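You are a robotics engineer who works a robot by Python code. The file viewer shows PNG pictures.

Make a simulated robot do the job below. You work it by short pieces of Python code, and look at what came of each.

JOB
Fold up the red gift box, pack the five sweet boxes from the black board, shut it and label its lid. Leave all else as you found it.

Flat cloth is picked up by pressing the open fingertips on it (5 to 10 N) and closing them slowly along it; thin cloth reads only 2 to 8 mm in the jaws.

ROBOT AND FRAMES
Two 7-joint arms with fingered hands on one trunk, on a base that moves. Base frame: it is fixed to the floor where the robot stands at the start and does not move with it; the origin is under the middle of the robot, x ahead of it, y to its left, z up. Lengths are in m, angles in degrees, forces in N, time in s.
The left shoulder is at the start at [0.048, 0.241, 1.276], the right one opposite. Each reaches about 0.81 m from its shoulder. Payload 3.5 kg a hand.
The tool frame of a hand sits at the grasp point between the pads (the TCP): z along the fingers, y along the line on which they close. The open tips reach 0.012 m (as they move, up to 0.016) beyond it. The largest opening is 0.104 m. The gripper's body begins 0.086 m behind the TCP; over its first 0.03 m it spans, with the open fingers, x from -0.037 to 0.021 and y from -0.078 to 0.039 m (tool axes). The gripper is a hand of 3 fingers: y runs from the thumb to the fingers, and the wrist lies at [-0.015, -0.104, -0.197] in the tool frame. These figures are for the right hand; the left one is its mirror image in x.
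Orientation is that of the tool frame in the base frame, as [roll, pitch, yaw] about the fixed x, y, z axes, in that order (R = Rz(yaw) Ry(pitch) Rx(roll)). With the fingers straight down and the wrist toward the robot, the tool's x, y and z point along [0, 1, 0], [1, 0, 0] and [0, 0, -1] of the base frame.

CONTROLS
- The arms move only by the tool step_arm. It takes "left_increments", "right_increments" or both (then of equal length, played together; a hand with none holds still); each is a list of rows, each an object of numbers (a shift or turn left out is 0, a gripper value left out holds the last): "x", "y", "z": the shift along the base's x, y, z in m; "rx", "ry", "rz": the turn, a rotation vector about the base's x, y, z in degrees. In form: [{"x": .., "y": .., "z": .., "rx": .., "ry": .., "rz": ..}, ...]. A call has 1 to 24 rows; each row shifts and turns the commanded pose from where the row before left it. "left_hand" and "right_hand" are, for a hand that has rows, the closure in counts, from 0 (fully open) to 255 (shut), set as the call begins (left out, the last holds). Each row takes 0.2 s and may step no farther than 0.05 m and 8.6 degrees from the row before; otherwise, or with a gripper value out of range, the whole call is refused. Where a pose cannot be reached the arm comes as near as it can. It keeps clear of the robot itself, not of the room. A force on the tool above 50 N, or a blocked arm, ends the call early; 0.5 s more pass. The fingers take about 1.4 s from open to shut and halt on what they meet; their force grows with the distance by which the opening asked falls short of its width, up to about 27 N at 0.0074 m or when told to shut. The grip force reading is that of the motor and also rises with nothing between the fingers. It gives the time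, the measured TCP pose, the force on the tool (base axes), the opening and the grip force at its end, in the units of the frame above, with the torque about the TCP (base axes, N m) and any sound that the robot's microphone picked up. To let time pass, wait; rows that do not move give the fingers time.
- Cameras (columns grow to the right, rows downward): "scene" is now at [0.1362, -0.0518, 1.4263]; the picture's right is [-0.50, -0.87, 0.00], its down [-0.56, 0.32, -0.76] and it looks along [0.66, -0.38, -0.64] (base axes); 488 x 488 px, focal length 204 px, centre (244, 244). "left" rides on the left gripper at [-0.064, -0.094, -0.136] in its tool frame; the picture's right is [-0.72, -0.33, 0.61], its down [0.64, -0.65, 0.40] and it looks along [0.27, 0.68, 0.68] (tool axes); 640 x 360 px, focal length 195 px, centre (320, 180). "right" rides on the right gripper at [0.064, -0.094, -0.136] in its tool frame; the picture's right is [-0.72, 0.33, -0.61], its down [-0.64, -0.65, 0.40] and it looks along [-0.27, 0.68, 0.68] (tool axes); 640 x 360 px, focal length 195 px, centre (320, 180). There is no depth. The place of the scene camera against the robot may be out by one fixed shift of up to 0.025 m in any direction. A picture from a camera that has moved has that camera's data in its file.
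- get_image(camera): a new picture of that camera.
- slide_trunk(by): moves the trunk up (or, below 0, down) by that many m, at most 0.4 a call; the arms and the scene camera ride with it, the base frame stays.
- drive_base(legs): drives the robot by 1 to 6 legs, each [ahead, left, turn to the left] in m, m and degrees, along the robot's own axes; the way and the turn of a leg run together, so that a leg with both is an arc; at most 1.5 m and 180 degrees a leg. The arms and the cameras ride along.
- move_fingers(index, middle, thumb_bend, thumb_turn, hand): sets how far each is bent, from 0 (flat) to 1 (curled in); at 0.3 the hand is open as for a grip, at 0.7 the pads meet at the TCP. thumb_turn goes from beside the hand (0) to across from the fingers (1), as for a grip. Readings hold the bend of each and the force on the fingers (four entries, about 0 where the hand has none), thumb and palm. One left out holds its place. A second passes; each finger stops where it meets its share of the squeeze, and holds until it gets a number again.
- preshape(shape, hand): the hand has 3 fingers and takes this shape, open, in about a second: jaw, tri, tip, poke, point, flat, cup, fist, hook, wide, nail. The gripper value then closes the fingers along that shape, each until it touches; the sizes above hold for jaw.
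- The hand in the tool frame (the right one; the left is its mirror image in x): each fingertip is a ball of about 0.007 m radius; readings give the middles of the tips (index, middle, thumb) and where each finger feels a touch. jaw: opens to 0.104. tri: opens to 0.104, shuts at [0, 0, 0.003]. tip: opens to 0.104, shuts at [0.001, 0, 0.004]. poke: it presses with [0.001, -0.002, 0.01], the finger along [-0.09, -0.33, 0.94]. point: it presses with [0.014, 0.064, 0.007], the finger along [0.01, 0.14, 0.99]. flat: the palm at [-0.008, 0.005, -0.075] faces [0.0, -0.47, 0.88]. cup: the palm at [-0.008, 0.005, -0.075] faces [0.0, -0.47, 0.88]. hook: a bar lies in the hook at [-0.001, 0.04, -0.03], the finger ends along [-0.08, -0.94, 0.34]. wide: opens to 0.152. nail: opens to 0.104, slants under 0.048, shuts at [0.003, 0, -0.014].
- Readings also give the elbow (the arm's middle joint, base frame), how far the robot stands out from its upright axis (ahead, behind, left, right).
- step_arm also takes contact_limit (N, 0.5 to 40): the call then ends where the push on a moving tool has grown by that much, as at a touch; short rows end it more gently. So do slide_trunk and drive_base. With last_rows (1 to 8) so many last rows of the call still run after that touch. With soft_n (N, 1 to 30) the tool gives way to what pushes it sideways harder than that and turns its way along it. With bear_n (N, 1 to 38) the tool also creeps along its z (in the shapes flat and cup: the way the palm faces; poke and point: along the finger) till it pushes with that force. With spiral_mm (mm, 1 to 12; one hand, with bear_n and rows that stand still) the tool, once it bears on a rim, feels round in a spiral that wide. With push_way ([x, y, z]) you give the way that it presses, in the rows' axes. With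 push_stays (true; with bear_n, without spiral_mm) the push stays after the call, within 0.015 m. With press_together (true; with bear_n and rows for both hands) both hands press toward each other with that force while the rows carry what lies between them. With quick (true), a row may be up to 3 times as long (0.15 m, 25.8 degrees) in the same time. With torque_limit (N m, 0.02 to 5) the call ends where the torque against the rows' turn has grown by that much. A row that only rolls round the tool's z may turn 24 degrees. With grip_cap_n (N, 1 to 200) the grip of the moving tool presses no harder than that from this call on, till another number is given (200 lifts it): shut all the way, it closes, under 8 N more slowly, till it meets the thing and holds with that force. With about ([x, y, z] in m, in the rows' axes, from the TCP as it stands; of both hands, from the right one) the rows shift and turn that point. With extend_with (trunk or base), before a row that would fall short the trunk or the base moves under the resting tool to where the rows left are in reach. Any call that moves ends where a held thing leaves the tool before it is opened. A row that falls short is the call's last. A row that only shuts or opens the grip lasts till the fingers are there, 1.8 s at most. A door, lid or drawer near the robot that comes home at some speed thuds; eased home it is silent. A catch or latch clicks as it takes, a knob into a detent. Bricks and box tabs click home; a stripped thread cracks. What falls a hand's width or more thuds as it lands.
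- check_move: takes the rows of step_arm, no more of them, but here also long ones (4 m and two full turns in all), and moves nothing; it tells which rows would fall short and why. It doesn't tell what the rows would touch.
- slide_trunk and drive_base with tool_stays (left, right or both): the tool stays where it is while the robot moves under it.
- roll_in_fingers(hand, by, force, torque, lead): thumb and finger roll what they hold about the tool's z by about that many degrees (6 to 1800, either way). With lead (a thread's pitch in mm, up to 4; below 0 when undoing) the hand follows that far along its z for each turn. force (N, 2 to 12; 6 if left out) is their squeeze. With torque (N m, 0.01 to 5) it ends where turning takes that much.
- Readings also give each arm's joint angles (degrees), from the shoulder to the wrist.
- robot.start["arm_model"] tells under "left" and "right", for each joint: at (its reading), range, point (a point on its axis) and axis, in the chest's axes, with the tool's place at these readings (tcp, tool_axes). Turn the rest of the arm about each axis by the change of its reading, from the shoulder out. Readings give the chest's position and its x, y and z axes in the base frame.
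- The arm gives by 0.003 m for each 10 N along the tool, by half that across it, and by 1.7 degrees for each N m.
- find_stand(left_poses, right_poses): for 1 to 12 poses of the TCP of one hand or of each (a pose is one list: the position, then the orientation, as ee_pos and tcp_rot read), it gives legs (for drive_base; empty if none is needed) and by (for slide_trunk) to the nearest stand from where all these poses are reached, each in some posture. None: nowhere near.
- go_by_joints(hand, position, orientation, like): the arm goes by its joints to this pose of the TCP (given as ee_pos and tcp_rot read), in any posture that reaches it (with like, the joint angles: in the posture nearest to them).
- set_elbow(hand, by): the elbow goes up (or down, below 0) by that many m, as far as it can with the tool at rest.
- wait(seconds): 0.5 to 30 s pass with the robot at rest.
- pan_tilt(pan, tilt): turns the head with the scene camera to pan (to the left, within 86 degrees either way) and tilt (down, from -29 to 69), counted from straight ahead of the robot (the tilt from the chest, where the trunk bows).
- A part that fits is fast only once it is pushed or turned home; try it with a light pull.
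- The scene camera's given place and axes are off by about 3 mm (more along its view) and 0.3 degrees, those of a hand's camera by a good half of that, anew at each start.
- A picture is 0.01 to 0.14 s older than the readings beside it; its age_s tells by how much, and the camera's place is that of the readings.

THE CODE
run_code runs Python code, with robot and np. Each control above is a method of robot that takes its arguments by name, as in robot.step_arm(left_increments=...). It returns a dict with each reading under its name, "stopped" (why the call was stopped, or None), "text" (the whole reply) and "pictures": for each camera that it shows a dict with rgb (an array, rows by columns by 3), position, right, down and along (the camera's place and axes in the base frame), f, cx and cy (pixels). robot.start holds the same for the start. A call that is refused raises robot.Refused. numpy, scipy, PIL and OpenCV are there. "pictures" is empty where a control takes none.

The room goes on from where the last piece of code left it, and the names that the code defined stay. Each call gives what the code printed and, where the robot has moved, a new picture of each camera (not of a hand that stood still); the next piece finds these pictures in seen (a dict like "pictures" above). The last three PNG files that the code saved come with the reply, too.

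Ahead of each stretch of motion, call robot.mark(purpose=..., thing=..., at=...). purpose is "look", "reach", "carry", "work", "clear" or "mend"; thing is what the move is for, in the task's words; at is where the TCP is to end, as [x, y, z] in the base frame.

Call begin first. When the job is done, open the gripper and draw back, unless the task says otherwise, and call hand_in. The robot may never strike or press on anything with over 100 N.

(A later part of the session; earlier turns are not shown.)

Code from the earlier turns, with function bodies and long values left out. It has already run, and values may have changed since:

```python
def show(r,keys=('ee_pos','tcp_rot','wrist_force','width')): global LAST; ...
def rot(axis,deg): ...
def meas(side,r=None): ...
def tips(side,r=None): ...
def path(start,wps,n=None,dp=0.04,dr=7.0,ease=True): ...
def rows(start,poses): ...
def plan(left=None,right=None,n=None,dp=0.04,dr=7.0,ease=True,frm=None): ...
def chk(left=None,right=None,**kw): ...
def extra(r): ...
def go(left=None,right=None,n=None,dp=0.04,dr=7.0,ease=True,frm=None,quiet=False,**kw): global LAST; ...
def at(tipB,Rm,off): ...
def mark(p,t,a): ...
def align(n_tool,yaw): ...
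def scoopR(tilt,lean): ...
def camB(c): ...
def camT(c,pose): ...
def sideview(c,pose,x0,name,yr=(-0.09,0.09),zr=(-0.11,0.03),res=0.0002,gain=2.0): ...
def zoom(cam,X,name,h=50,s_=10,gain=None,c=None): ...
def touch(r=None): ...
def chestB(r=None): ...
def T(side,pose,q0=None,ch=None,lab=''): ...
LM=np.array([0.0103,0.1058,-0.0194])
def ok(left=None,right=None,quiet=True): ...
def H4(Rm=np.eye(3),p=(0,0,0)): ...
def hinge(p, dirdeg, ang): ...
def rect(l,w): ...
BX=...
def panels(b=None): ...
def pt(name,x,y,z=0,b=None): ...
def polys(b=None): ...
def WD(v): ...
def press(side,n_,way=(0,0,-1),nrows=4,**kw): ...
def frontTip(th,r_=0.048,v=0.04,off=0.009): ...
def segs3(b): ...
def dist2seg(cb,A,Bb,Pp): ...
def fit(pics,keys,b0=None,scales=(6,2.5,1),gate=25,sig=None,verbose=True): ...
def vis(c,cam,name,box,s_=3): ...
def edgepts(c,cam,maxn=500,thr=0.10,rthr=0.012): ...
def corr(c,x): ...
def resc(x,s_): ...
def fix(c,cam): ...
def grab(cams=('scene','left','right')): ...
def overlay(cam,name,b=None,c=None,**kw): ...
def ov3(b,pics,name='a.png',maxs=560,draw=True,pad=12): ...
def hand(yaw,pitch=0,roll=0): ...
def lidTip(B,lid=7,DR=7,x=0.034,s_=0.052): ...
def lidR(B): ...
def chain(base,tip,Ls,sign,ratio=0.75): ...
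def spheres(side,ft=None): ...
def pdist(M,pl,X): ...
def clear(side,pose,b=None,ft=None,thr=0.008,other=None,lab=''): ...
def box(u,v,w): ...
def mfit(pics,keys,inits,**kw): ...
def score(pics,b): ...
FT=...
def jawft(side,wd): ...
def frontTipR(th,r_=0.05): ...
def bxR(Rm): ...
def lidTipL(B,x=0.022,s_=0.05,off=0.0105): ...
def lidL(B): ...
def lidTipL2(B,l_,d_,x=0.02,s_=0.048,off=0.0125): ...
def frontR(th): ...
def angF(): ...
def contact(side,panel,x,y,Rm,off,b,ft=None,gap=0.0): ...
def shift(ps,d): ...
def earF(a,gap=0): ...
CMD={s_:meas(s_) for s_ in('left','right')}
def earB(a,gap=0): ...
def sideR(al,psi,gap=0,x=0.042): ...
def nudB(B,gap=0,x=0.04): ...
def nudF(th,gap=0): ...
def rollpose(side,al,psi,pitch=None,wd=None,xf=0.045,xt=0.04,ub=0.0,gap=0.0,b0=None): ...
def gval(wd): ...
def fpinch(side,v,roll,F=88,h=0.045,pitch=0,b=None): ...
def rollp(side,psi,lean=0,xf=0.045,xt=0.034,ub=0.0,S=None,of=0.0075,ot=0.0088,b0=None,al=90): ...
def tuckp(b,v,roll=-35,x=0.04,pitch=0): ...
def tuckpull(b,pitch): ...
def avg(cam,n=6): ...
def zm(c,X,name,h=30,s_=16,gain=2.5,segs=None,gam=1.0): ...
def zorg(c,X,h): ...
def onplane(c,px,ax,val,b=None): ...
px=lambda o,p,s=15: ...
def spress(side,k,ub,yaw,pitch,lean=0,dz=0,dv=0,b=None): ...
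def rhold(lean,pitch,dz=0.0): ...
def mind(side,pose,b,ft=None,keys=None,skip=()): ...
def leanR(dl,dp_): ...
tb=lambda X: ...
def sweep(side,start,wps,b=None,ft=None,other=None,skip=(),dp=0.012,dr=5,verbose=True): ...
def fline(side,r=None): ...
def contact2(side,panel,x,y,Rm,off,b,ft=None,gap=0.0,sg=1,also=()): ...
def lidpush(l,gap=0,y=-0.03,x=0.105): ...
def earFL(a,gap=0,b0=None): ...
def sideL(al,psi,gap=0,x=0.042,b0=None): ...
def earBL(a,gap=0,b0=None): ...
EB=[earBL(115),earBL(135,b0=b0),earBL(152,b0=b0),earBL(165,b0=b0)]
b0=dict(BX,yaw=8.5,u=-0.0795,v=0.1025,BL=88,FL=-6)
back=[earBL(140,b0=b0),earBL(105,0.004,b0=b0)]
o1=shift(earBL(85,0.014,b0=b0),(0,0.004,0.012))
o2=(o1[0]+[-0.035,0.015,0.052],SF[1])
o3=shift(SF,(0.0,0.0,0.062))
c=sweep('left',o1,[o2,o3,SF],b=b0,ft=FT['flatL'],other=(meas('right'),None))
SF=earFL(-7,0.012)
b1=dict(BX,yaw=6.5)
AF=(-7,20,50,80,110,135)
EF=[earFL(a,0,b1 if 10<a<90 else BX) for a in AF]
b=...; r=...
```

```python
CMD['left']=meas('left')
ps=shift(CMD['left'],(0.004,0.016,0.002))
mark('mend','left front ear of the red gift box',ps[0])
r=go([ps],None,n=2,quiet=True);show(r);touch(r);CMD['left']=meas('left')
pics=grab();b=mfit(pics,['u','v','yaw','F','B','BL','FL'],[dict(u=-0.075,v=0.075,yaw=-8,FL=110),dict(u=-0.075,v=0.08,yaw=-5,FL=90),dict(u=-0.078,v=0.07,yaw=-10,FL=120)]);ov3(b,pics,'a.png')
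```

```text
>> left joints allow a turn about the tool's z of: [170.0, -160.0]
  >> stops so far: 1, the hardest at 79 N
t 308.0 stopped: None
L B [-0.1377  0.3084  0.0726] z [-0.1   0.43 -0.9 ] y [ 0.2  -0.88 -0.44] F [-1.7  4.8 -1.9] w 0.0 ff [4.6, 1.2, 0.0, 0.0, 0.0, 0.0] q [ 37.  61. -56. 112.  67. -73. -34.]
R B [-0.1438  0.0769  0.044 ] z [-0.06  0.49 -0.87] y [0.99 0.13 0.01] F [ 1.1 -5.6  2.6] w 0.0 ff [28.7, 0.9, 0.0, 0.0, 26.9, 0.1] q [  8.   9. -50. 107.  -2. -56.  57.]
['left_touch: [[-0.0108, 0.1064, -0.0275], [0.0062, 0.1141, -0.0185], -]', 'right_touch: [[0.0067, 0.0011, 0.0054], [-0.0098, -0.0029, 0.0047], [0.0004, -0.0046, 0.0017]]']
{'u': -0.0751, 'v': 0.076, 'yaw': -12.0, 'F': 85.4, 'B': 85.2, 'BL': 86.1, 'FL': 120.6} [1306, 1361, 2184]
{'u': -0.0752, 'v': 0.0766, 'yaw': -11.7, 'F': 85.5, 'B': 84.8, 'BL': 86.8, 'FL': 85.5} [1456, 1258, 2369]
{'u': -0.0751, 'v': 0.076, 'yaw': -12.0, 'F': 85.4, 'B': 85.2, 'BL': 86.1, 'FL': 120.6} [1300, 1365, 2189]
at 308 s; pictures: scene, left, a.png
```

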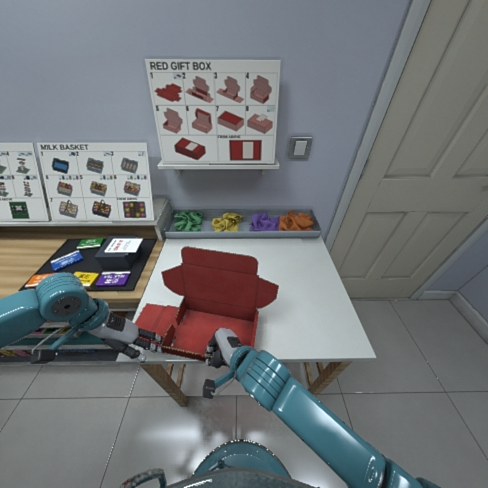

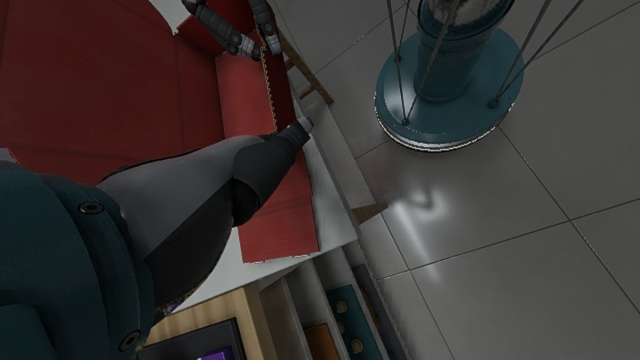

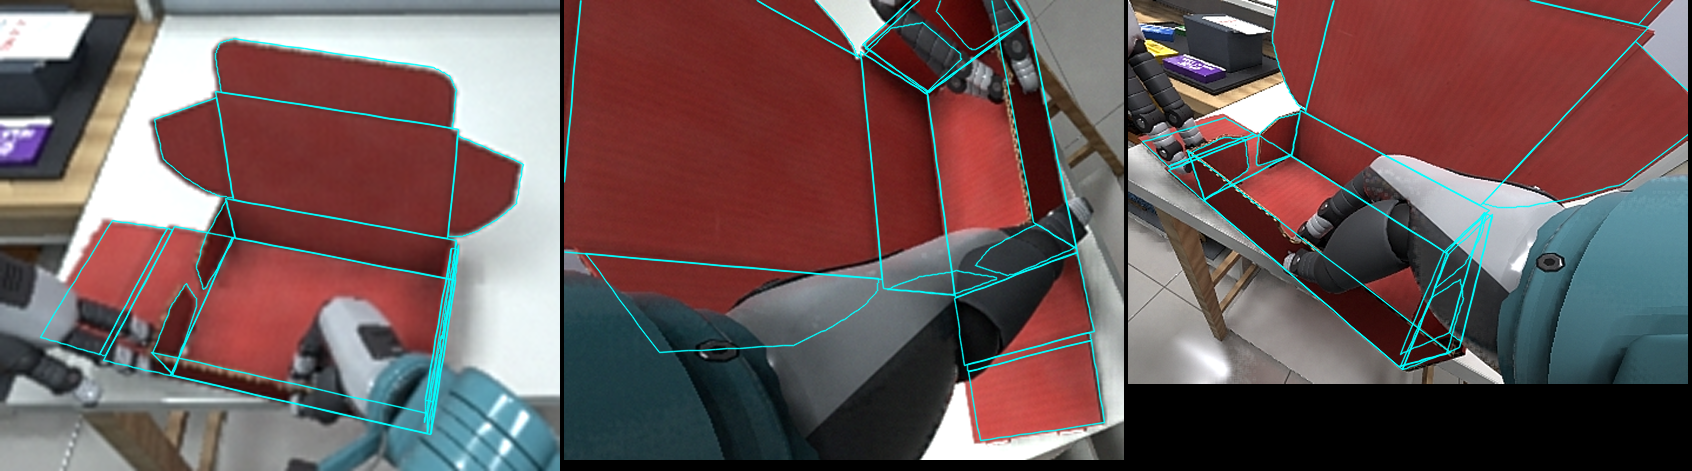

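```python
BX.update(b)
m=CMD['right']=meas('right')
RS=(m[0]+[0,0,-0.001],rot([0,0,1],-14)@m[1]);T('right',RS)
LB=shift(CMD['left'],(0.012,0.028,0.004))
if ok([LB],[RS]):
    r=go([LB],[RS],n=5);touch(r)
pics=grab();b=mfit(pics,['u','v','yaw','F','B','BL','FL'],[dict(FL=78),dict(yaw=-6,v=0.083,FL=78),dict(yaw=0,v=0.09,FL=78)]);ov3(b,pics,'a.png')
```

```text
[  5.   5. -53. 106. -19. -61.  75.] e 0.0 0.0 margin 28 elbow [-0.43 -0.25  0.18] wrist [-0.26 -0.01  0.21]
  >> left joints allow a turn about the tool's z of: [170.0, -170.0]
  >> right joints allow a turn about the tool's z of: [0.0, -350.0]
  >> stops so far: 1, the hardest at 79 N
left err mm [-0.4 -3.   2.1] deg 1.0
right err mm [-2.5  3.1 -0.5] deg 0.7
t 309.8 stopped: None
L B [-0.1261  0.3334  0.0787] z [-0.1   0.41 -0.91] y [ 0.21 -0.88 -0.42] F [-0.2 -0.6  0.2] w 0.096 ff [0.0, 0.1, 0.0, 0.1, 0.1, 0.1] q [ 38.  63. -54. 108.  71. -72. -39.]
R B [-0.1463  0.08    0.0425] z [ 0.05  0.5  -0.87] y [ 0.99 -0.11 -0.  ] F [-0.  -1.2  0.6] w 0.0 ff [18.5, 5.2, 0.0, 0.0, 23.7, 0.1] q [ -0.   2. -48. 106. -19. -59.  67.]
['right_touch: [[0.005, -0.0004, 0.003], [-0.0109, 0.0005, 0.0033], [0.0005, -0.0039, 0.0026]]']
{'u': -0.0777, 'v': 0.0933, 'yaw': -0.1, 'F': 85.9, 'B': 85.4, 'BL': 132.2, 'FL': 76.6} [1542, 2110, 2019]
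{'u': -0.0766, 'v': 0.0937, 'yaw': 0.5, 'F': 85.6, 'B': 85.6, 'BL': 103.7, 'FL': 72.3} [1702, 2704, 1697]
{'u': -0.0766, 'v': 0.0937, 'yaw': 0.5, 'F': 85.6, 'B': 85.6, 'BL': 103.7, 'FL': 72.2} [1703, 2733, 1687]
at 310 s; pictures: scene, right, left, a.png
```

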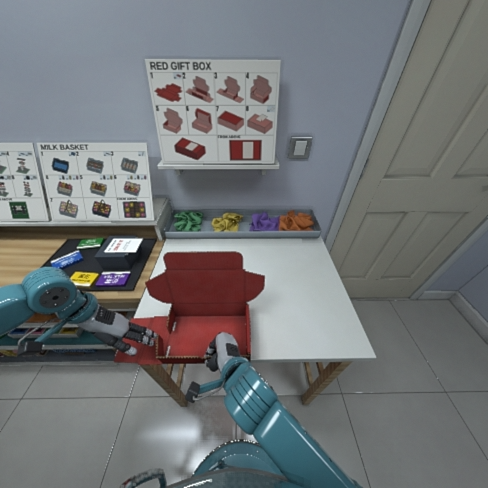

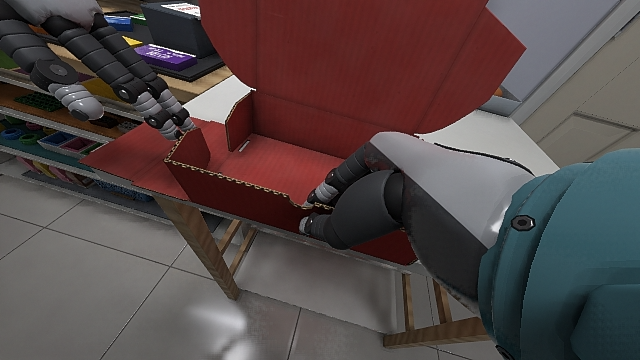

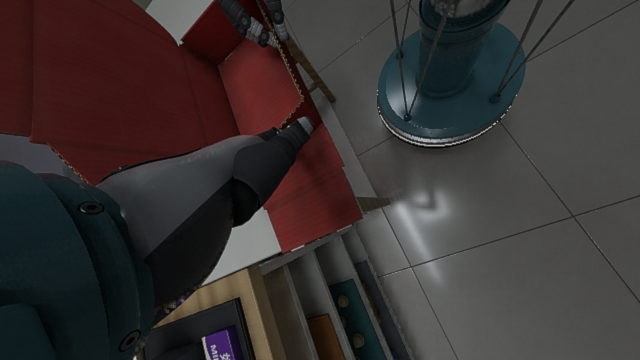

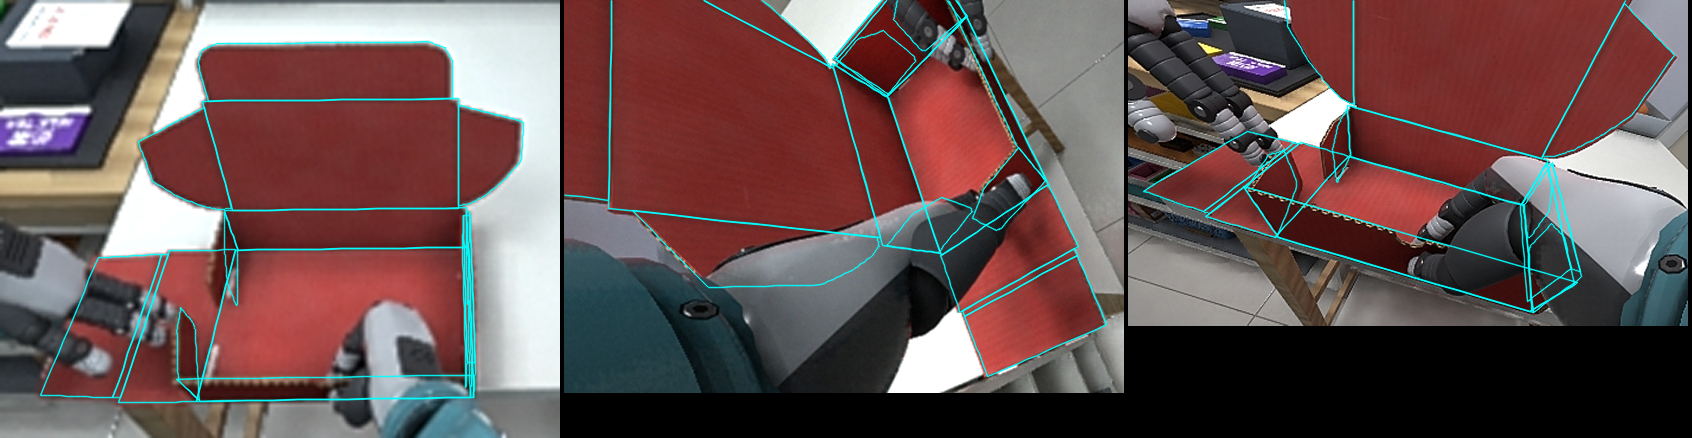

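```python
BX.update(b);BX.update(BL=87);CMD['left']=meas('left');CMD['right']=meas('right')
AF=(74,100,125,145,162)
EF=[earFL(a) for a in AF]
for a,ps in zip(AF,EF): clear('left',ps,dict(BX,FL=a),FT['flatL'],thr=0.014,other=(meas('right'),None))
print(CMD['left'][0],EF[0][0])
if ok(EF):
    mark('work','left front ear of the red gift box',EF[-1][0])
    r=go(EF,None,dp=0.014,dr=5);touch(r)
    pics=grab();b=mfit(pics,['u','v','yaw','F','FL'],[dict(FL=150),dict(FL=160,yaw=4)]);ov3(b,pics,'a.png')
```

```text
[(1, 'FL', 'middletip'), (2, 'FL', 'middle2'), (7, 'FL', 'index2'), (9, 'FL', 'indextip'), (11, 'FL', 'middle1'), (12, 'FL', 'index1')]
 [(1, 'FL', 'index2'), (3, 'FL', 'indextip'), (3, 'FL', 'middletip'), (4, 'FL', 'middle2'), (7, 'FL', 'index1'), (12, 'FL', 'middle1')]
 [(1, 'FL', 'index2'), (3, 'FL', 'indextip'), (7, 'FL', 'index1'), (11, 'FL', 'middletip'), (12, 'FL', 'middle2')]
 [(1, 'FL', 'index2'), (2, 'FL', 'indextip'), (7, 'FL', 'index1'), (13, 'F', 'thumbtip')]
 [(1, 'FL', 'index2'), (2, 'FL', 'indextip'), (8, 'FL', 'index1'), (14, 'F', 'thumbtip')]
[-0.1261  0.3334  0.0787] [-0.1461  0.3317  0.0553]
  >> left joints allow a turn about the tool's z of: [170.0, -180.0]
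  >> stops so far: 1, the hardest at 79 N
left err mm [-0.5 -0.5 -0.1] deg 0.3
t 312.3 stopped: None
L B [-0.1104  0.2653  0.0813] z [ 0.04  0.52 -0.85] y [-0.05 -0.85 -0.52] F [1.  0.5 0.3] w 0.0001 ff [0.6, 0.1, 0.1, 0.0, 0.1, 0.1] q [ 47.  50. -63. 108.  62. -84. -42.]
R B [-0.1465  0.08    0.0425] z [ 0.05  0.5  -0.87] y [ 0.99 -0.1  -0.  ] F [-0.  -0.3 -0.7] w 0.0 ff [18.8, 6.4, 0.0, 0.1, 25.7, 0.1] q [ -0.   2. -48. 106. -19. -59.  67.]
['left_touch: [[-0.0158, 0.1036, -0.0242], -, -]', 'right_touch: [[0.0048, -0.0016, 0.0029], [-0.0111, 0.0023, 0.0038], [-0.0005, -0.0043, 0.0033]]']
{'u': -0.0769, 'v': 0.0982, 'yaw': 4.6, 'F': 83.2, 'FL': 152.5} [1453, 2148, 2066]
{'u': -0.0768, 'v': 0.0981, 'yaw': 4.7, 'F': 83.0, 'FL': 152.6} [1446, 2195, 2010]
at 312 s; pictures: scene, left, a.png
```

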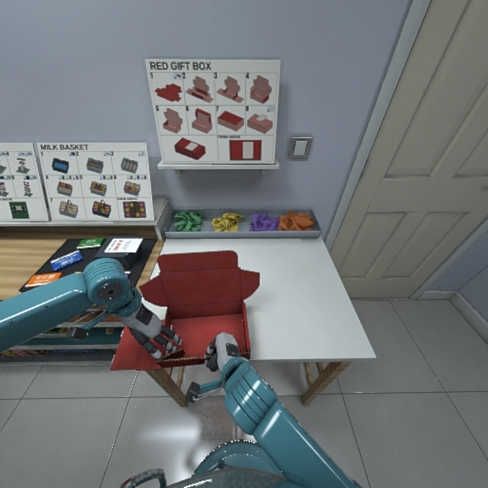

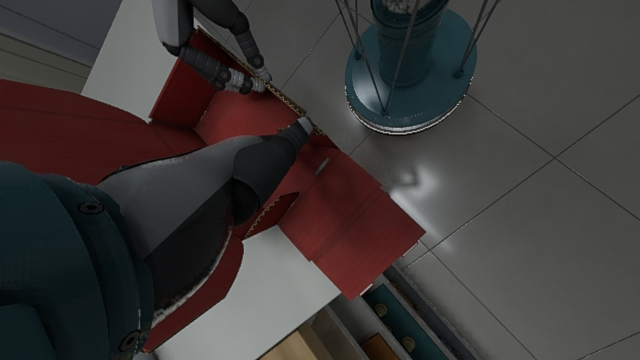

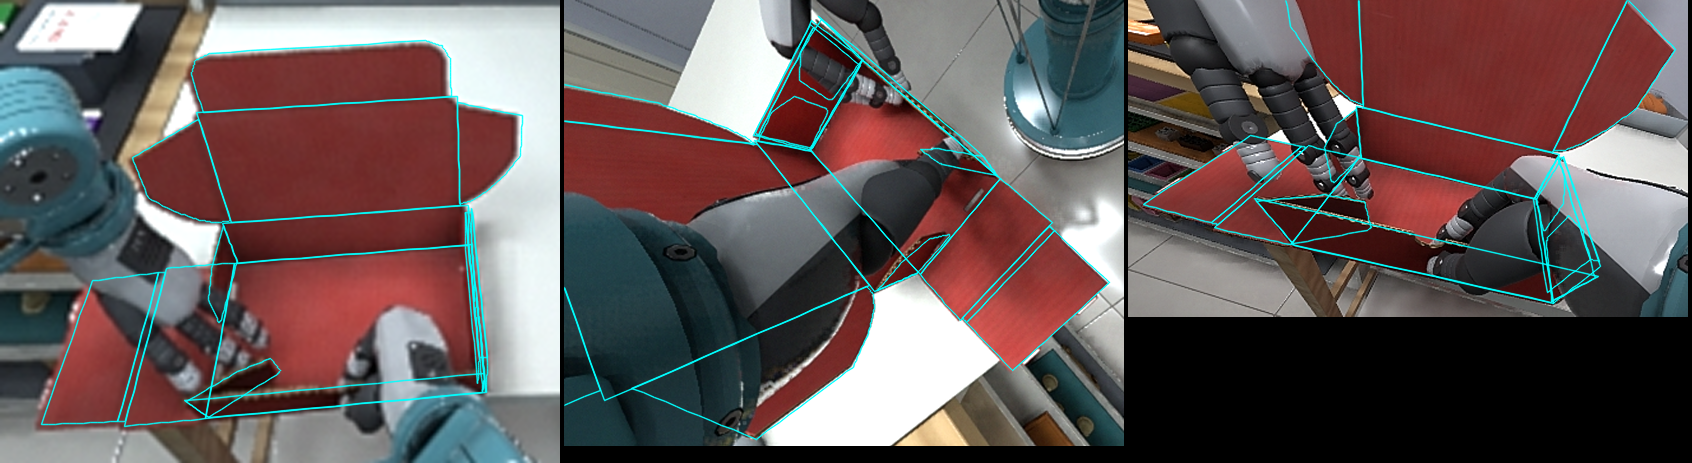

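```python
BX.update(b);BX.update(F=84)
ps=earFL(169);clear('left',ps,dict(BX,FL=169),FT['flatL'],thr=0.014,other=(meas('right'),None))
r=go([ps],None,n=3,quiet=True);show(r)
r=robot.wait(seconds=1.0);LAST=r
b0=dict(BX,FL=88)
back=[earFL(145,0.002),earFL(115,0.004),earFL(90,0.01)]
o1=shift(back[-1],(-0.005,0.03,0.015))
sweep('left',back[-1],[o1],b=b0,ft=FT['flatL'])
mark('clear','left front ear of the red gift box',o1[0])
if ok(back+[o1]): r=go(back+[o1],None,dp=0.025,dr=7,quiet=True);show(r)
m=CMD['right'];RS=(m[0]+[0.001,0,0],rot([0,0,1],11)@m[1])
mark('carry','red gift box',RS[0])
r=go(None,[RS],n=4)
pics=grab();b=mfit(pics,['u','v','yaw','F','FL','BL'],[dict(FL=88,yaw=7,BL=87,v=0.101),dict(FL=82,yaw=9,BL=85,v=0.103)]);ov3(b,pics,'a.png')
```

```text
[(1, 'FL', 'index2'), (1, 'FL', 'indextip'), (10, 'FL', 'index1'), (11, 'F', 'index2'), (11, 'F', 'indextip'), (13, 'F', 'index1')]
  >> left joints allow a turn about the tool's z of: [170.0, -130.0]
  >> stops so far: 1, the hardest at 79 N
t 313.5 stopped: None
L B [-0.1268  0.261   0.0817] z [ 0.    0.53 -0.85] y [-0.01 -0.85 -0.53] F [-0.5  0.2  0.3] w 0.0001 ff [0.6, 0.0, 0.1, 0.1, 0.0, 0.0] q [ 45.  50. -63. 112.  61. -84. -36.]
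R B [-0.1464  0.08    0.0425] z [ 0.05  0.5  -0.87] y [ 0.99 -0.1  -0.  ] F [-0.7 -0.1  0.3] w 0.0 ff [18.3, 7.0, 0.1, 0.1, 26.1, 0.0] q [ -0.   2. -48. 106. -19. -59.  67.]
[(17, 'FL', 'middletip', '1/3'), (30, 'BL', 'middletip', '1/3'), (34, 'F', 'index2', '1/3'), (38, 'OL', 'middletip', '1/3'), (41, 'table', 'middletip', '1/3'), (45, 'base', 'middletip', '1/3')]
  >> left joints allow a turn about the tool's z of: [170.0, -120.0]
  >> stops so far: 1, the hardest at 79 N
t 316.2 stopped: None
L B [-0.1584  0.3581  0.0747] z [-0.1   0.3  -0.95] y [ 0.3  -0.9  -0.32] F [-0.7  0.3  0. ] w 0.0001 ff [0.0, 0.1, 0.1, 0.0, 0.1, 0.0] q [ 30.  75. -53. 111.  79. -58. -42.]
R B [-0.1462  0.0799  0.0425] z [ 0.05  0.5  -0.87] y [ 0.99 -0.1  -0.  ] F [ 0.4 -0.3  0.1] w 0.0 ff [18.9, 8.3, 0.1, 0.0, 27.0, 0.0] q [ -0.   2. -48. 106. -19. -59.  67.]
  >> right joints allow a turn about the tool's z of: [10.0, -340.0]
  >> stops so far: 1, the hardest at 79 N
right err mm [-0.4 -1.2 -1.1] deg 0.6
t 317.4 stopped: None
L B [-0.1585  0.358   0.0746] z [-0.1   0.31 -0.95] y [ 0.29 -0.9  -0.32] F [-0.5  0.2 -0.1] w 0.0001 ff [0.0, 0.0, 0.0, 0.1, 0.1, 0.0] q [ 30.  74. -53. 111.  79. -58. -42.]
R B [-0.1457  0.0788  0.0414] z [-0.04  0.5  -0.87] y [1.   0.09 0.01] F [-0.1 -0.4  0.1] w 0.0 ff [20.5, 5.3, 0.1, 0.1, 25.8, 0.0] q [  6.   7. -50. 106.  -5. -56.  58.]
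{'u': -0.0776, 'v': 0.1, 'yaw': 6.2, 'F': 85.0, 'FL': 90.1, 'BL': 90.5} [1737, 2675, 2665]
{'u': -0.0776, 'v': 0.1, 'yaw': 6.2, 'F': 85.0, 'FL': 90.0, 'BL': 90.5} [1737, 2676, 2662]
at 317 s; pictures: scene, right, left, a.png
```

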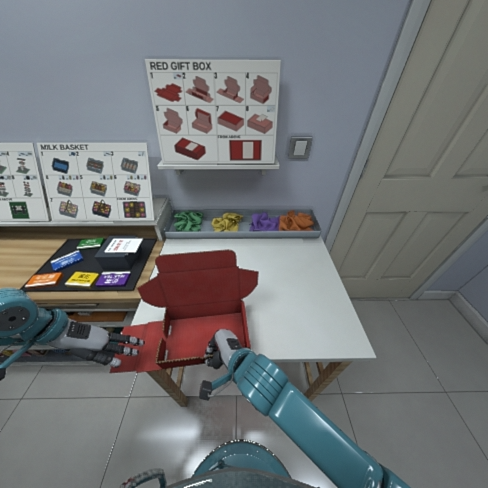

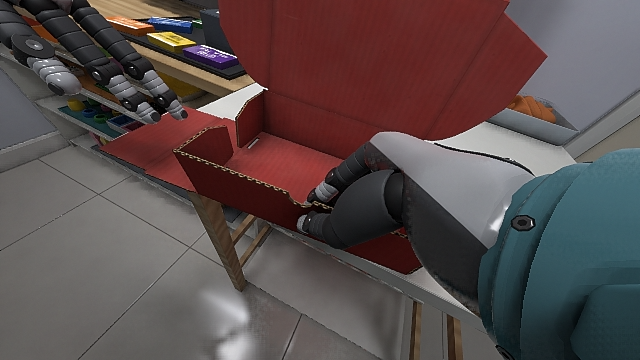

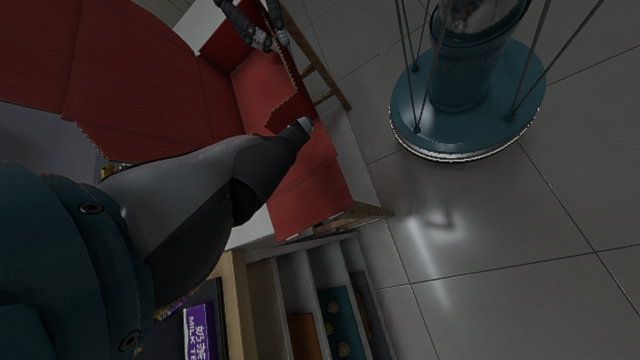

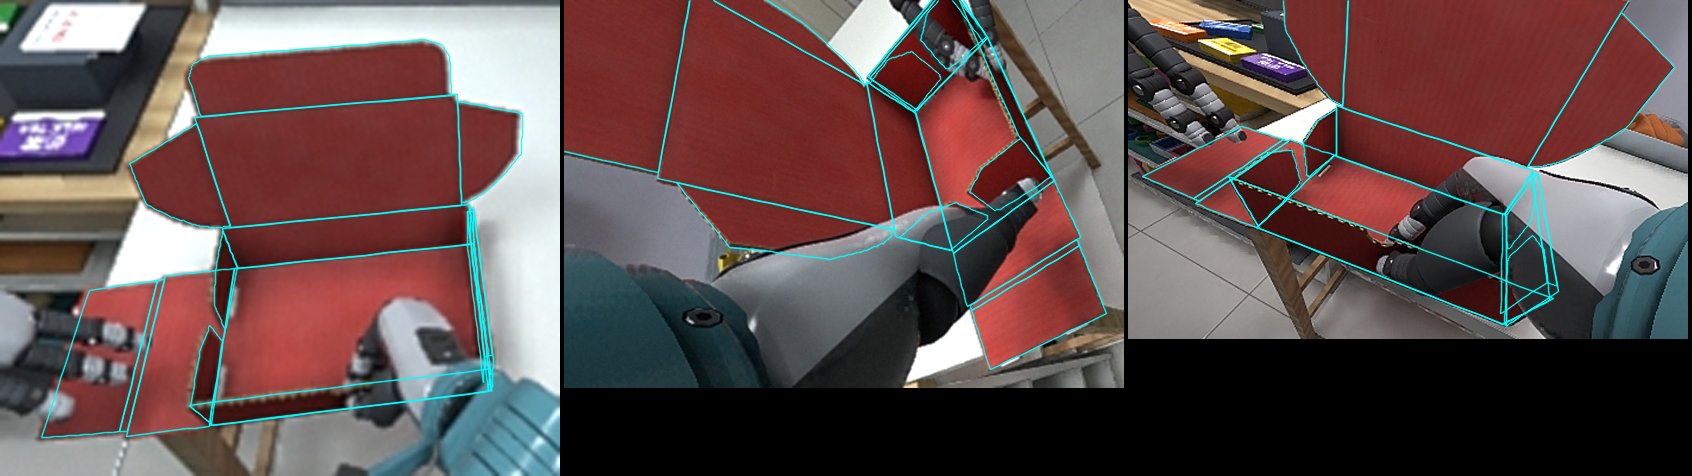

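```python
BX.update(b);CMD['left']=meas('left');CMD['right']=meas('right')
RU=hand(-34,38)
def tipat(X,Rm): return at(X,Rm,LM)
e=pt('IL',0.04,0.064);print(e)
u0=tipat((e[0]-0.04,e[1]+0.01,0.045),hand(-50,12));u1=tipat((e[0]-0.03,e[1]+0.005,-0.004),hand(-38,32));u2=tipat((e[0]-0.012,e[1],-0.02),RU);u3=tipat((-0.153,e[1]-0.002,-0.018),RU)
sweep('left',CMD['left'],[u0,u1,u2,u3],ft=FT['flatL'])
u4=tipat((-0.153,e[1]-0.002,0.012),RU)
SL=[sideL(12,10),sideL(28,20),sideL(48,30),sideL(68,42)]
def sideL(al,psi,gap=0,x=0.042,b0=None):
    b0=BX if b0 is None else b0
    be=al+psi
    Rm=hand(-np.interp(be,[20,45,90,135],[34,48,62,70]),np.interp(be,[20,45,90,135,180,215],[38,36,28,15,-15,-30]))
    bb=dict(b0,OL=al,SL=psi/2,IL=psi/2)
    return contact('left','IL',x,-np.interp(be,[20,60,110],[-0.04,-0.028,-0.018]),Rm,LM,bb,FT['flatL'],gap),bb
SL=[sideL(14,10),sideL(28,20),sideL(48,30),sideL(68,42),sideL(85,52)]
for ps,bb in SL: print((ps[0]+ps[1]@LM).round(3));clear('left',ps,bb,FT['flatL'],thr=0.012)
print(ok([u0,u1,u2,u3,u4]+[s[0] for s in SL],quiet=False))
q=None
for ps in [u0,u1,u3]+[s[0] for s in SL]: q=T('left',ps,q)
```

```text
[-0.1664  0.3237  0.0037]
[(4, 'IL', 'middle2', '25/25'), (6, 'table', 'middletip', '25/25'), (27, 'SL', 'indextip', '25/25'), (31, 'OL', 'indextip', '25/25'), (42, 'FL', 'middletip', '1/25'), (52, 'F', 'index2', '1/25')]
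[-0.142  0.328  0.026]
 [(1, 'IL', 'index2'), (4, 'IL', 'middle2'), (5, 'IL', 'indextip'), (5, 'IL', 'middle1'), (5, 'IL', 'middletip'), (7, 'IL', 'index1')]
[-0.133  0.314  0.063]
 [(1, 'IL', 'index2'), (1, 'IL', 'indextip'), (2, 'IL', 'middletip'), (4, 'IL', 'middle2'), (5, 'IL', 'index1')]
[-0.122  0.281  0.098]
 [(1, 'IL', 'indextip'), (1, 'IL', 'middletip'), (4, 'IL', 'index2'), (5, 'IL', 'middle2')]
[-0.111  0.236  0.115]
 [(1, 'IL', 'middletip'), (3, 'IL', 'indextip'), (7, 'IL', 'middle2'), (8, 'IL', 'index2')]
[-0.106  0.196  0.112]
 [(1, 'IL', 'middletip'), (4, 'IL', 'indextip'), (7, 'IL', 'middle2'), (10, 'IL', 'index2')]
['every row is in reach', 'left fingertips at the last pose, as now bent (base frame): [[0.412, -0.175, 0.909], [0.438, -0.177, 0.91], [0.368, -0.151, 0.926]]']
True
 [  -3.   88.  -65.   92.  164.  -36. -161.] e 0.079 41.8 margin 0 elbow [-0.44  0.54  0.44] wrist [-0.37  0.51  0.18]
 [ -24.   18.   28.   67.  114.  -70. -122.] e 0.0 0.0 margin 41 elbow [-0.56  0.35  0.22] wrist [-0.42  0.49  0.04]
 [ -10.   11.   39.   53.  104.  -77. -128.] e 0.0 0.0 margin 34 elbow [-0.49  0.32  0.19] wrist [-0.39  0.47 -0.01]
 [ -13.   11.   39.   67.  102.  -77. -116.] e 0.0 0.0 margin 34 elbow [-0.51  0.32  0.19] wrist [-0.37  0.48  0.04]
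 [ -13.   20.   32.   72.  102.  -81. -109.] e 0.0 0.0 margin 34 elbow [-0.5   0.36  0.21] wrist [-0.32  0.51  0.09]
 [-14.  28.  24.  85. 102. -78. -97.] e 0.0 0.0 margin 37 elbow [-0.5   0.39  0.22] wrist [-0.27  0.51  0.15]
 [-13.  36.  14.  96.  97. -73. -85.] e 0.0 0.0 margin 42 elbow [-0.49  0.42  0.24] wrist [-0.23  0.47  0.2 ]
 [ -9.  44.   2. 104.  91. -67. -72.] e 0.0 0.0 margin 40 elbow [-0.46  0.45  0.26] wrist [-0.2   0.42  0.23]
at 317 s; pictures: scene
```

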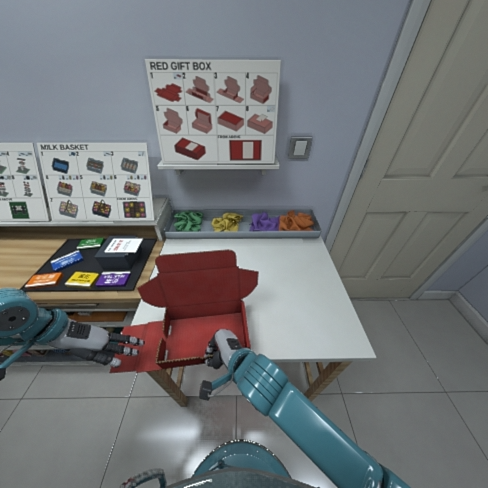

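```python
mark('reach','left side wall of the red gift box',u3[0])
r=go([u0,u1],None,dp=0.025,dr=5)
print(tips('left'))
pics=grab();b=fit(pics,['u','v','yaw']);ov3(b,pics,'a.png')
```

```text
>> left joints allow a turn about the tool's z of: [100.0, -120.0]
  >> stops so far: 1, the hardest at 79 N
left err mm [ 0.5 -0.2  1.4] deg 0.5
t 321.7 stopped: None
L B [-0.2648  0.3693 -0.0751] z [ 0.42 -0.32 -0.85] y [ 0.67 -0.52  0.53] F [ 0.   0.1 -0.1] w 0.0001 ff [0.0, 0.0, 0.0, 0.1, 0.0, 0.0] q [ -27.   22.   22.   68.  122.  -64. -124.]
R B [-0.1456  0.079   0.0417] z [-0.04  0.5  -0.87] y [1.   0.09 0.01] F [-0.6 -0.1 -0.2] w 0.0 ff [20.2, 5.4, 0.0, 0.0, 25.7, 0.1] q [  6.   7. -50. 106.  -5. -56.  58.]
[[-0.2181  0.3191 -0.0083]
 [-0.1942  0.3287 -0.0034]
 [-0.2708  0.3234 -0.0048]]
{'u': -0.0782, 'v': 0.1011, 'yaw': 6.7} inl [0.83, 0.55, 0.46] cost 828.6
at 322 s; pictures: scene, left, a.png
```

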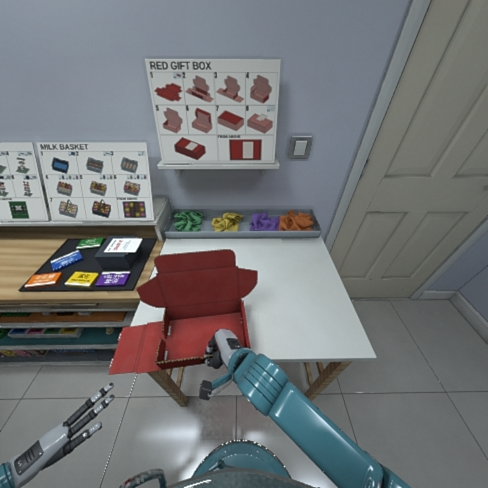

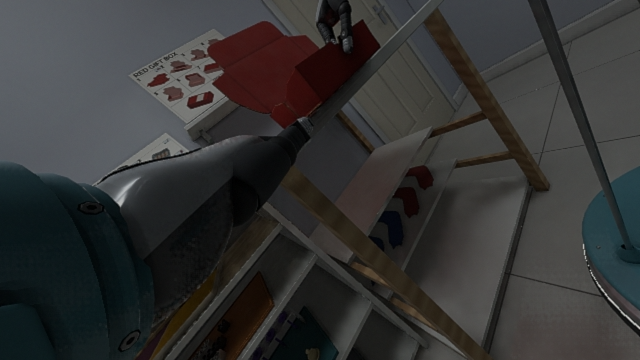

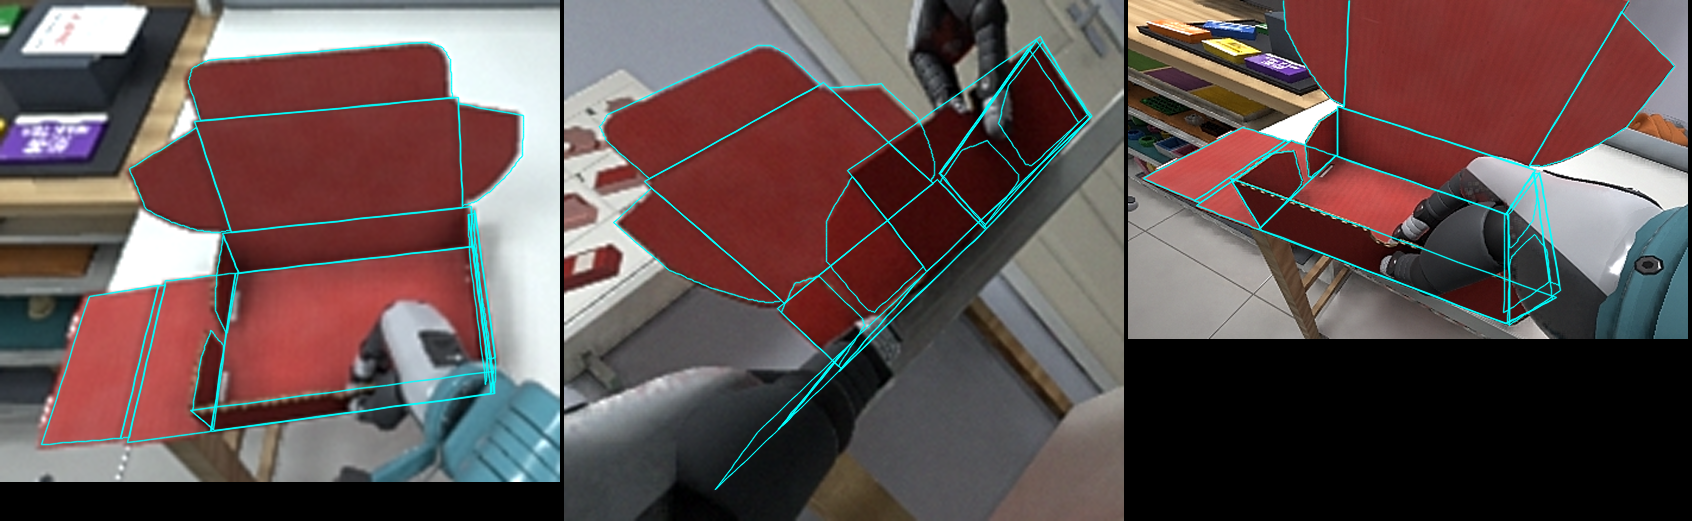

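```python
BX.update(b)
SL=[sideL(14,10),sideL(28,20),sideL(48,30),sideL(68,42),sideL(85,52)]
W=[u2,u3,u4,SL[0][0],SL[1][0]]
sweep('left',CMD['left'],W,ft=FT['flatL'],skip=('IL','SL','OL'))
if ok(W):
    mark('work','left side wall of the red gift box',SL[-1][0][0])
    r=go(W,None,dp=0.012,dr=4);touch(r)
    pics=grab();b=mfit(pics,['u','v','yaw','OL','IL'],[dict(OL=28,SL=10,IL=10),dict(OL=35,SL=5,IL=5)]);ov3(b,pics,'a.png')
```

```text
[(6, 'table', 'middletip', '6/13'), (88, 'FL', 'indextip', '13/13'), (89, 'base', 'indextip', '7/13'), (91, 'F', 'indextip', '13/13'), (101, 'BL', 'middletip', '13/13'), (120, 'DL', 'middletip', '13/13')]
  >> left joints allow a turn about the tool's z of: [100.0, -110.0]
  >> stops so far: 1, the hardest at 79 N
left err mm [0.3 0.1 0.1] deg 0.6
t 325.8 stopped: None
L B [-0.192   0.3646 -0.0142] z [ 0.38 -0.43 -0.82] y [ 0.54 -0.61  0.57] F [ 0.2 -0.  -1.8] w 0.0001 ff [0.0, 1.1, 0.0, 0.0, 0.0, 0.0] q [ -19.   32.   16.   73.  121.  -68. -113.]
R B [-0.1464  0.0787  0.0437] z [-0.04  0.5  -0.87] y [1.   0.09 0.01] F [ 0.4 -0.1  2.7] w 0.0 ff [20.7, 5.5, 0.0, 0.1, 25.7, 0.0] q [  6.   7. -50. 107.  -5. -57.  58.]
['left_touch: [-, [0.0061, 0.1154, -0.0198], -]', 'right_touch: [[0.006, -0.001, 0.0041], [-0.0096, 0.0, 0.003], [0.0023, -0.0041, 0.0024]]']
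{'u': -0.0778, 'v': 0.1004, 'yaw': 6.1, 'OL': 29.0, 'IL': 5.3} [1807, 1380, 2645]
{'u': -0.0778, 'v': 0.1004, 'yaw': 6.1, 'OL': 29.2, 'IL': 10.4} [1809, 1373, 2680]
at 326 s; pictures: scene, left, a.png
```

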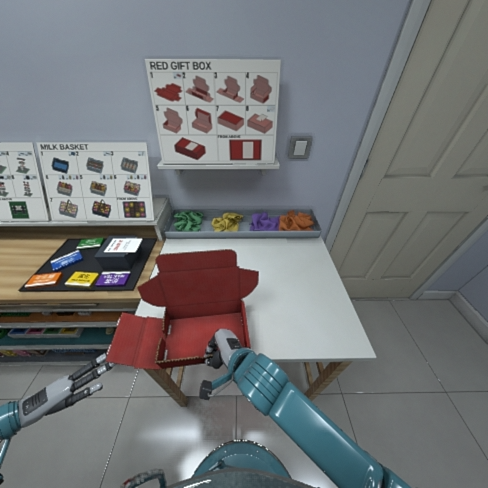

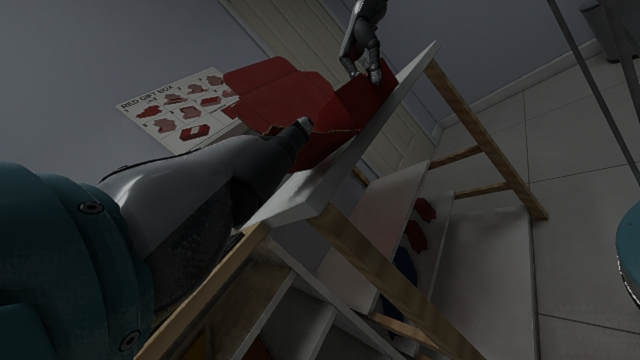

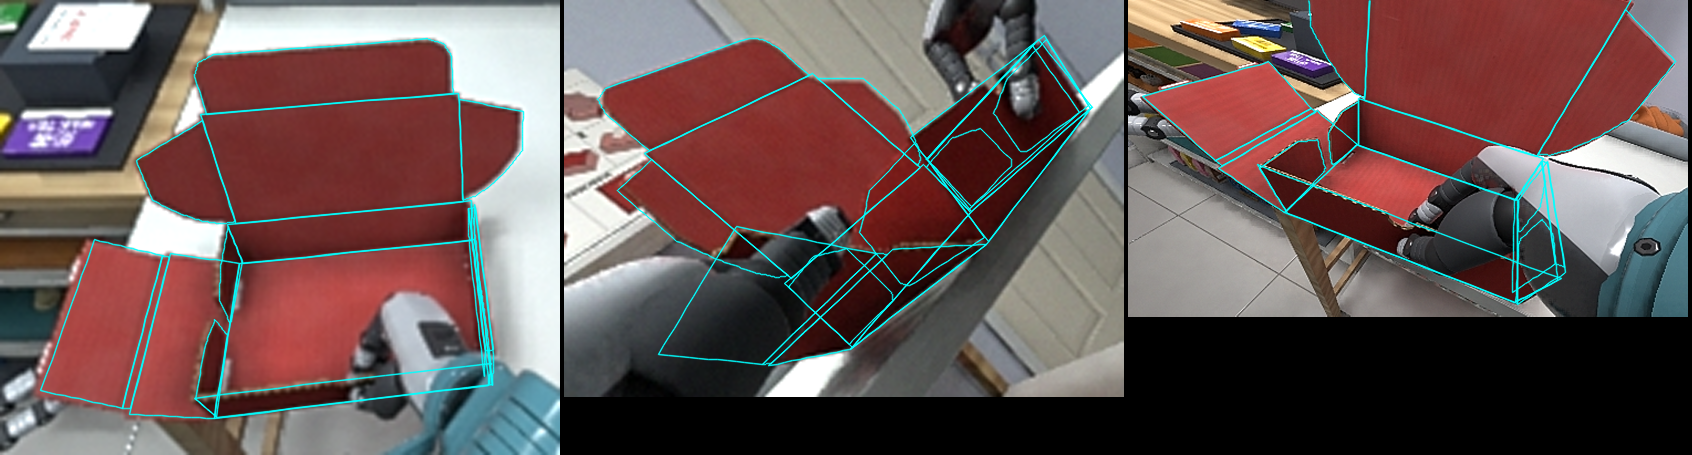

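```python
BX.update(b)
SL=[sideL(48,27),sideL(68,39),sideL(86,52),sideL(90,68)]
if ok([s[0] for s in SL]):
    r=go([s[0] for s in SL],None,dp=0.014,dr=4);touch(r)
    pics=grab();b=mfit(pics,['u','v','yaw','OL','IL'],[dict(OL=88,SL=33,IL=33),dict(OL=80,SL=30,IL=30,yaw=2)]);ov3(b,pics,'a.png')
```

```text
>> left joints allow a turn about the tool's z of: [180.0, -140.0]
  >> stops so far: 1, the hardest at 79 N
left err mm [0.4 1.  1.1] deg 0.8
t 329.2 stopped: None
L B [-0.1497  0.2752  0.0827] z [ 0.  0. -1.] y [ 0.35 -0.94 -0.  ] F [-0.6  2.   1.6] w 0.0001 ff [0.1, 2.4, 0.0, 0.1, 0.0, 0.0] q [ -0.  57. -14. 115.  78. -62. -48.]
R B [-0.1454  0.0775  0.0423] z [-0.04  0.5  -0.87] y [1.   0.09 0.  ] F [-0.  -2.1 -0.4] w 0.0 ff [19.3, 4.2, 0.0, 0.1, 23.2, 0.0] q [  6.   7. -50. 107.  -5. -57.  58.]
['left_touch: [-, [0.0102, 0.1091, -0.0156], -]', 'right_touch: [[0.0057, -0.0006, 0.0038], [-0.0101, -0.0012, 0.004], [0.0011, -0.0037, 0.0015]]']
{'u': -0.0754, 'v': 0.0944, 'yaw': 2.7, 'OL': 90.6, 'IL': 23.0} [1533, 1490, 2199]
{'u': -0.0754, 'v': 0.0942, 'yaw': 2.8, 'OL': 90.6, 'IL': 26.2} [1527, 1457, 2222]
at 329 s; pictures: scene, left, a.png
```

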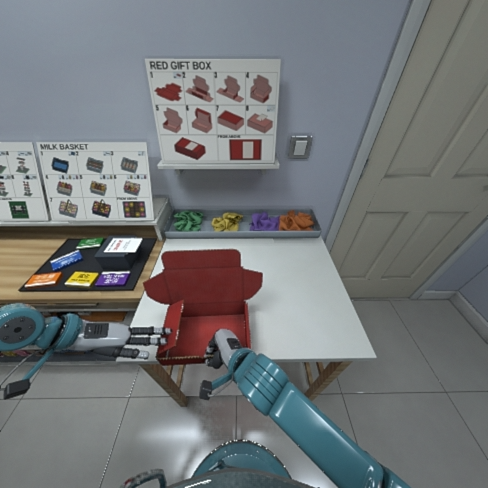

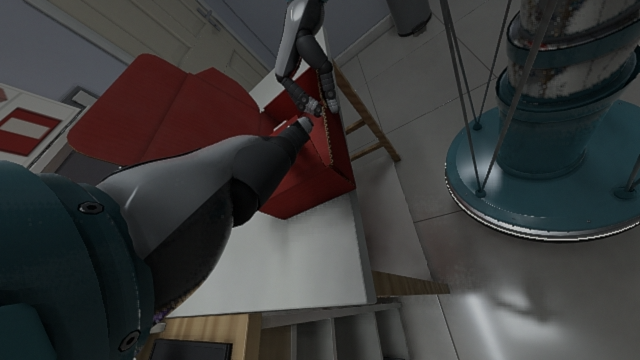

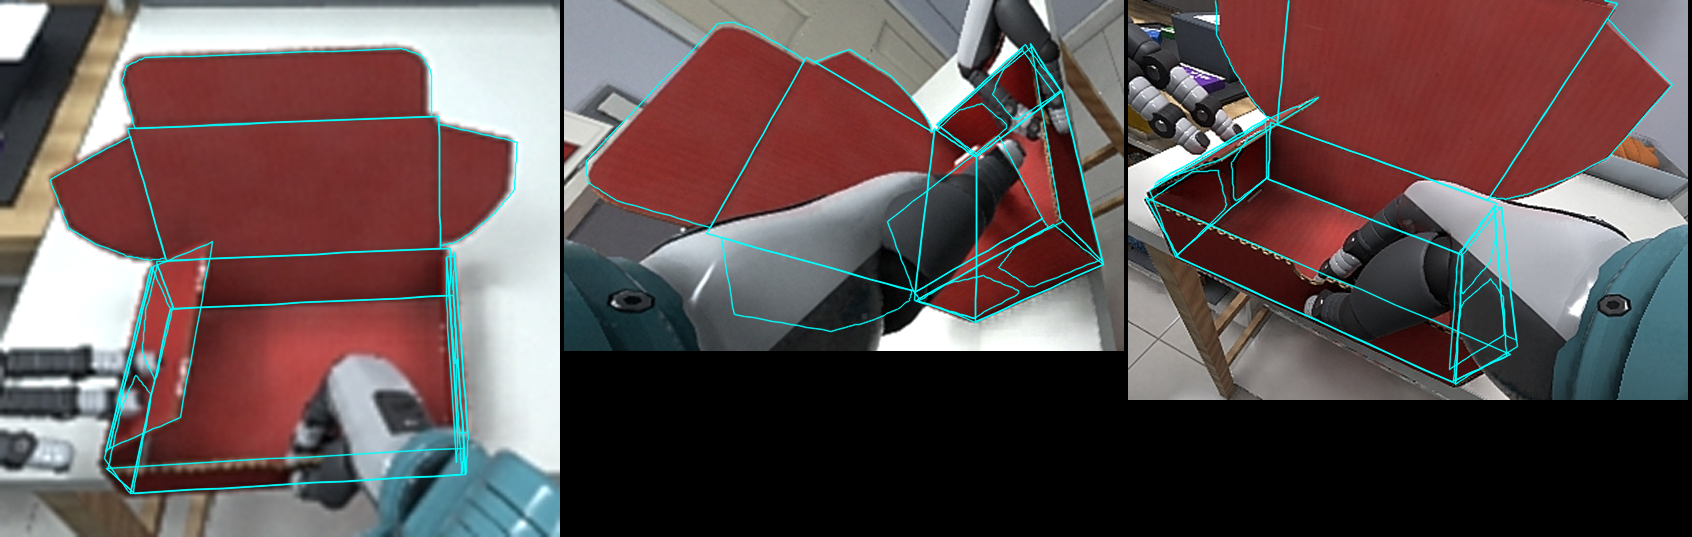

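```python
BX.update(b)
b0=dict(BX,yaw=5,u=-0.077,v=0.098)
def rp(al,psi,pitch,wd=0.057,xf=0.045,ub=-0.012,gap=0,b0=None): 
    ps,bb,w_,p_=rollpose('left',al,psi,pitch,wd,xf,0.04,ub,gap-0.0015,b0);return ps,bb
pre2,bb=rp(52,33,38,gap=0.055,b0=b0)
w1=sideL(66,40,b0=b0)[0]
c=sweep('left',pre2,[pre2],b=bb,ft=FT['flatL']);c2=sweep('left',pre2,[pre2],b=bb,ft=jawft('left',0.104));T('left',pre2)
sweep('left',w1,[pre2],b=bb,ft=FT['flatL'])
if c>=5 and c2>=5 and ok([w1,pre2]):
    mark('reach','left inner wall of the red gift box',rp(52,33,38,b0=b0)[0][0])
    r=go([w1,pre2],None,dp=0.03)
    r=robot.preshape(shape='jaw',hand='left');LAST=r
    pics=grab();b=mfit(pics,['u','v','yaw','OL','IL'],[dict(bb),dict(bb,OL=60)]);ov3(b,pics,'a.png')
```

```text
[(38, 'IL', 'middletip', '1/1'), (71, 'DL', 'middletip', '1/1'), (98, 'SL', 'indextip', '1/1'), (105, 'OL', 'indextip', '1/1'), (116, 'lid', 'middletip', '1/1'), (118, 'FL', 'indextip', '1/1')]
[(35, 'IL', 'indextip', '1/1'), (62, 'table', 'thumbtip', '1/1'), (67, 'SL', 'indextip', '1/1'), (73, 'OL', 'indextip', '1/1'), (78, 'DL', 'middletip', '1/1'), (101, 'FL', 'indextip', '1/1')]
 [  21.   45.  -10.   52.  120. -100. -111.] e 0.0 0.0 margin 15 elbow [-0.35  0.45  0.28] wrist [-0.13  0.56  0.18]
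[(-3, 'IL', 'middle2', '1/6'), (50, 'SL', 'indextip', '1/6'), (56, 'FL', 'indextip', '1/6'), (56, 'OL', 'indextip', '1/6'), (65, 'F', 'indextip', '1/6'), (69, 'DL', 'middletip', '4/6')]
  >> left joints allow a turn about the tool's z of: [70.0, -90.0]
  >> stops so far: 1, the hardest at 79 N
left err mm [-0.8  1.2  0.8] deg 0.5
t 331.4 stopped: None
L B [-0.1151  0.3591  0.0875] z [ 0.06 -0.62 -0.78] y [ 0.07 -0.78  0.62] F [ 0.1  1.  -0.1] w 0.0001 ff [0.0, 0.0, 0.1, 0.0, 0.0, 0.1] q [  21.   45.   -9.   52.  119. -100. -110.]
R B [-0.1455  0.078   0.0424] z [-0.04  0.5  -0.87] y [1.   0.09 0.  ] F [-0.3  0.1  0.5] w 0.0 ff [19.2, 4.3, 0.0, 0.0, 23.3, 0.0] q [  6.   7. -50. 107.  -5. -57.  58.]
{'u': -0.0771, 'v': 0.0963, 'yaw': 4.8, 'OL': 45.3, 'IL': -2.5} [1718, 845, 3039]
{'u': -0.0771, 'v': 0.0963, 'yaw': 4.8, 'OL': 45.3, 'IL': -2.6} [1724, 846, 3017]
at 333 s; pictures: scene, left, a.png
```

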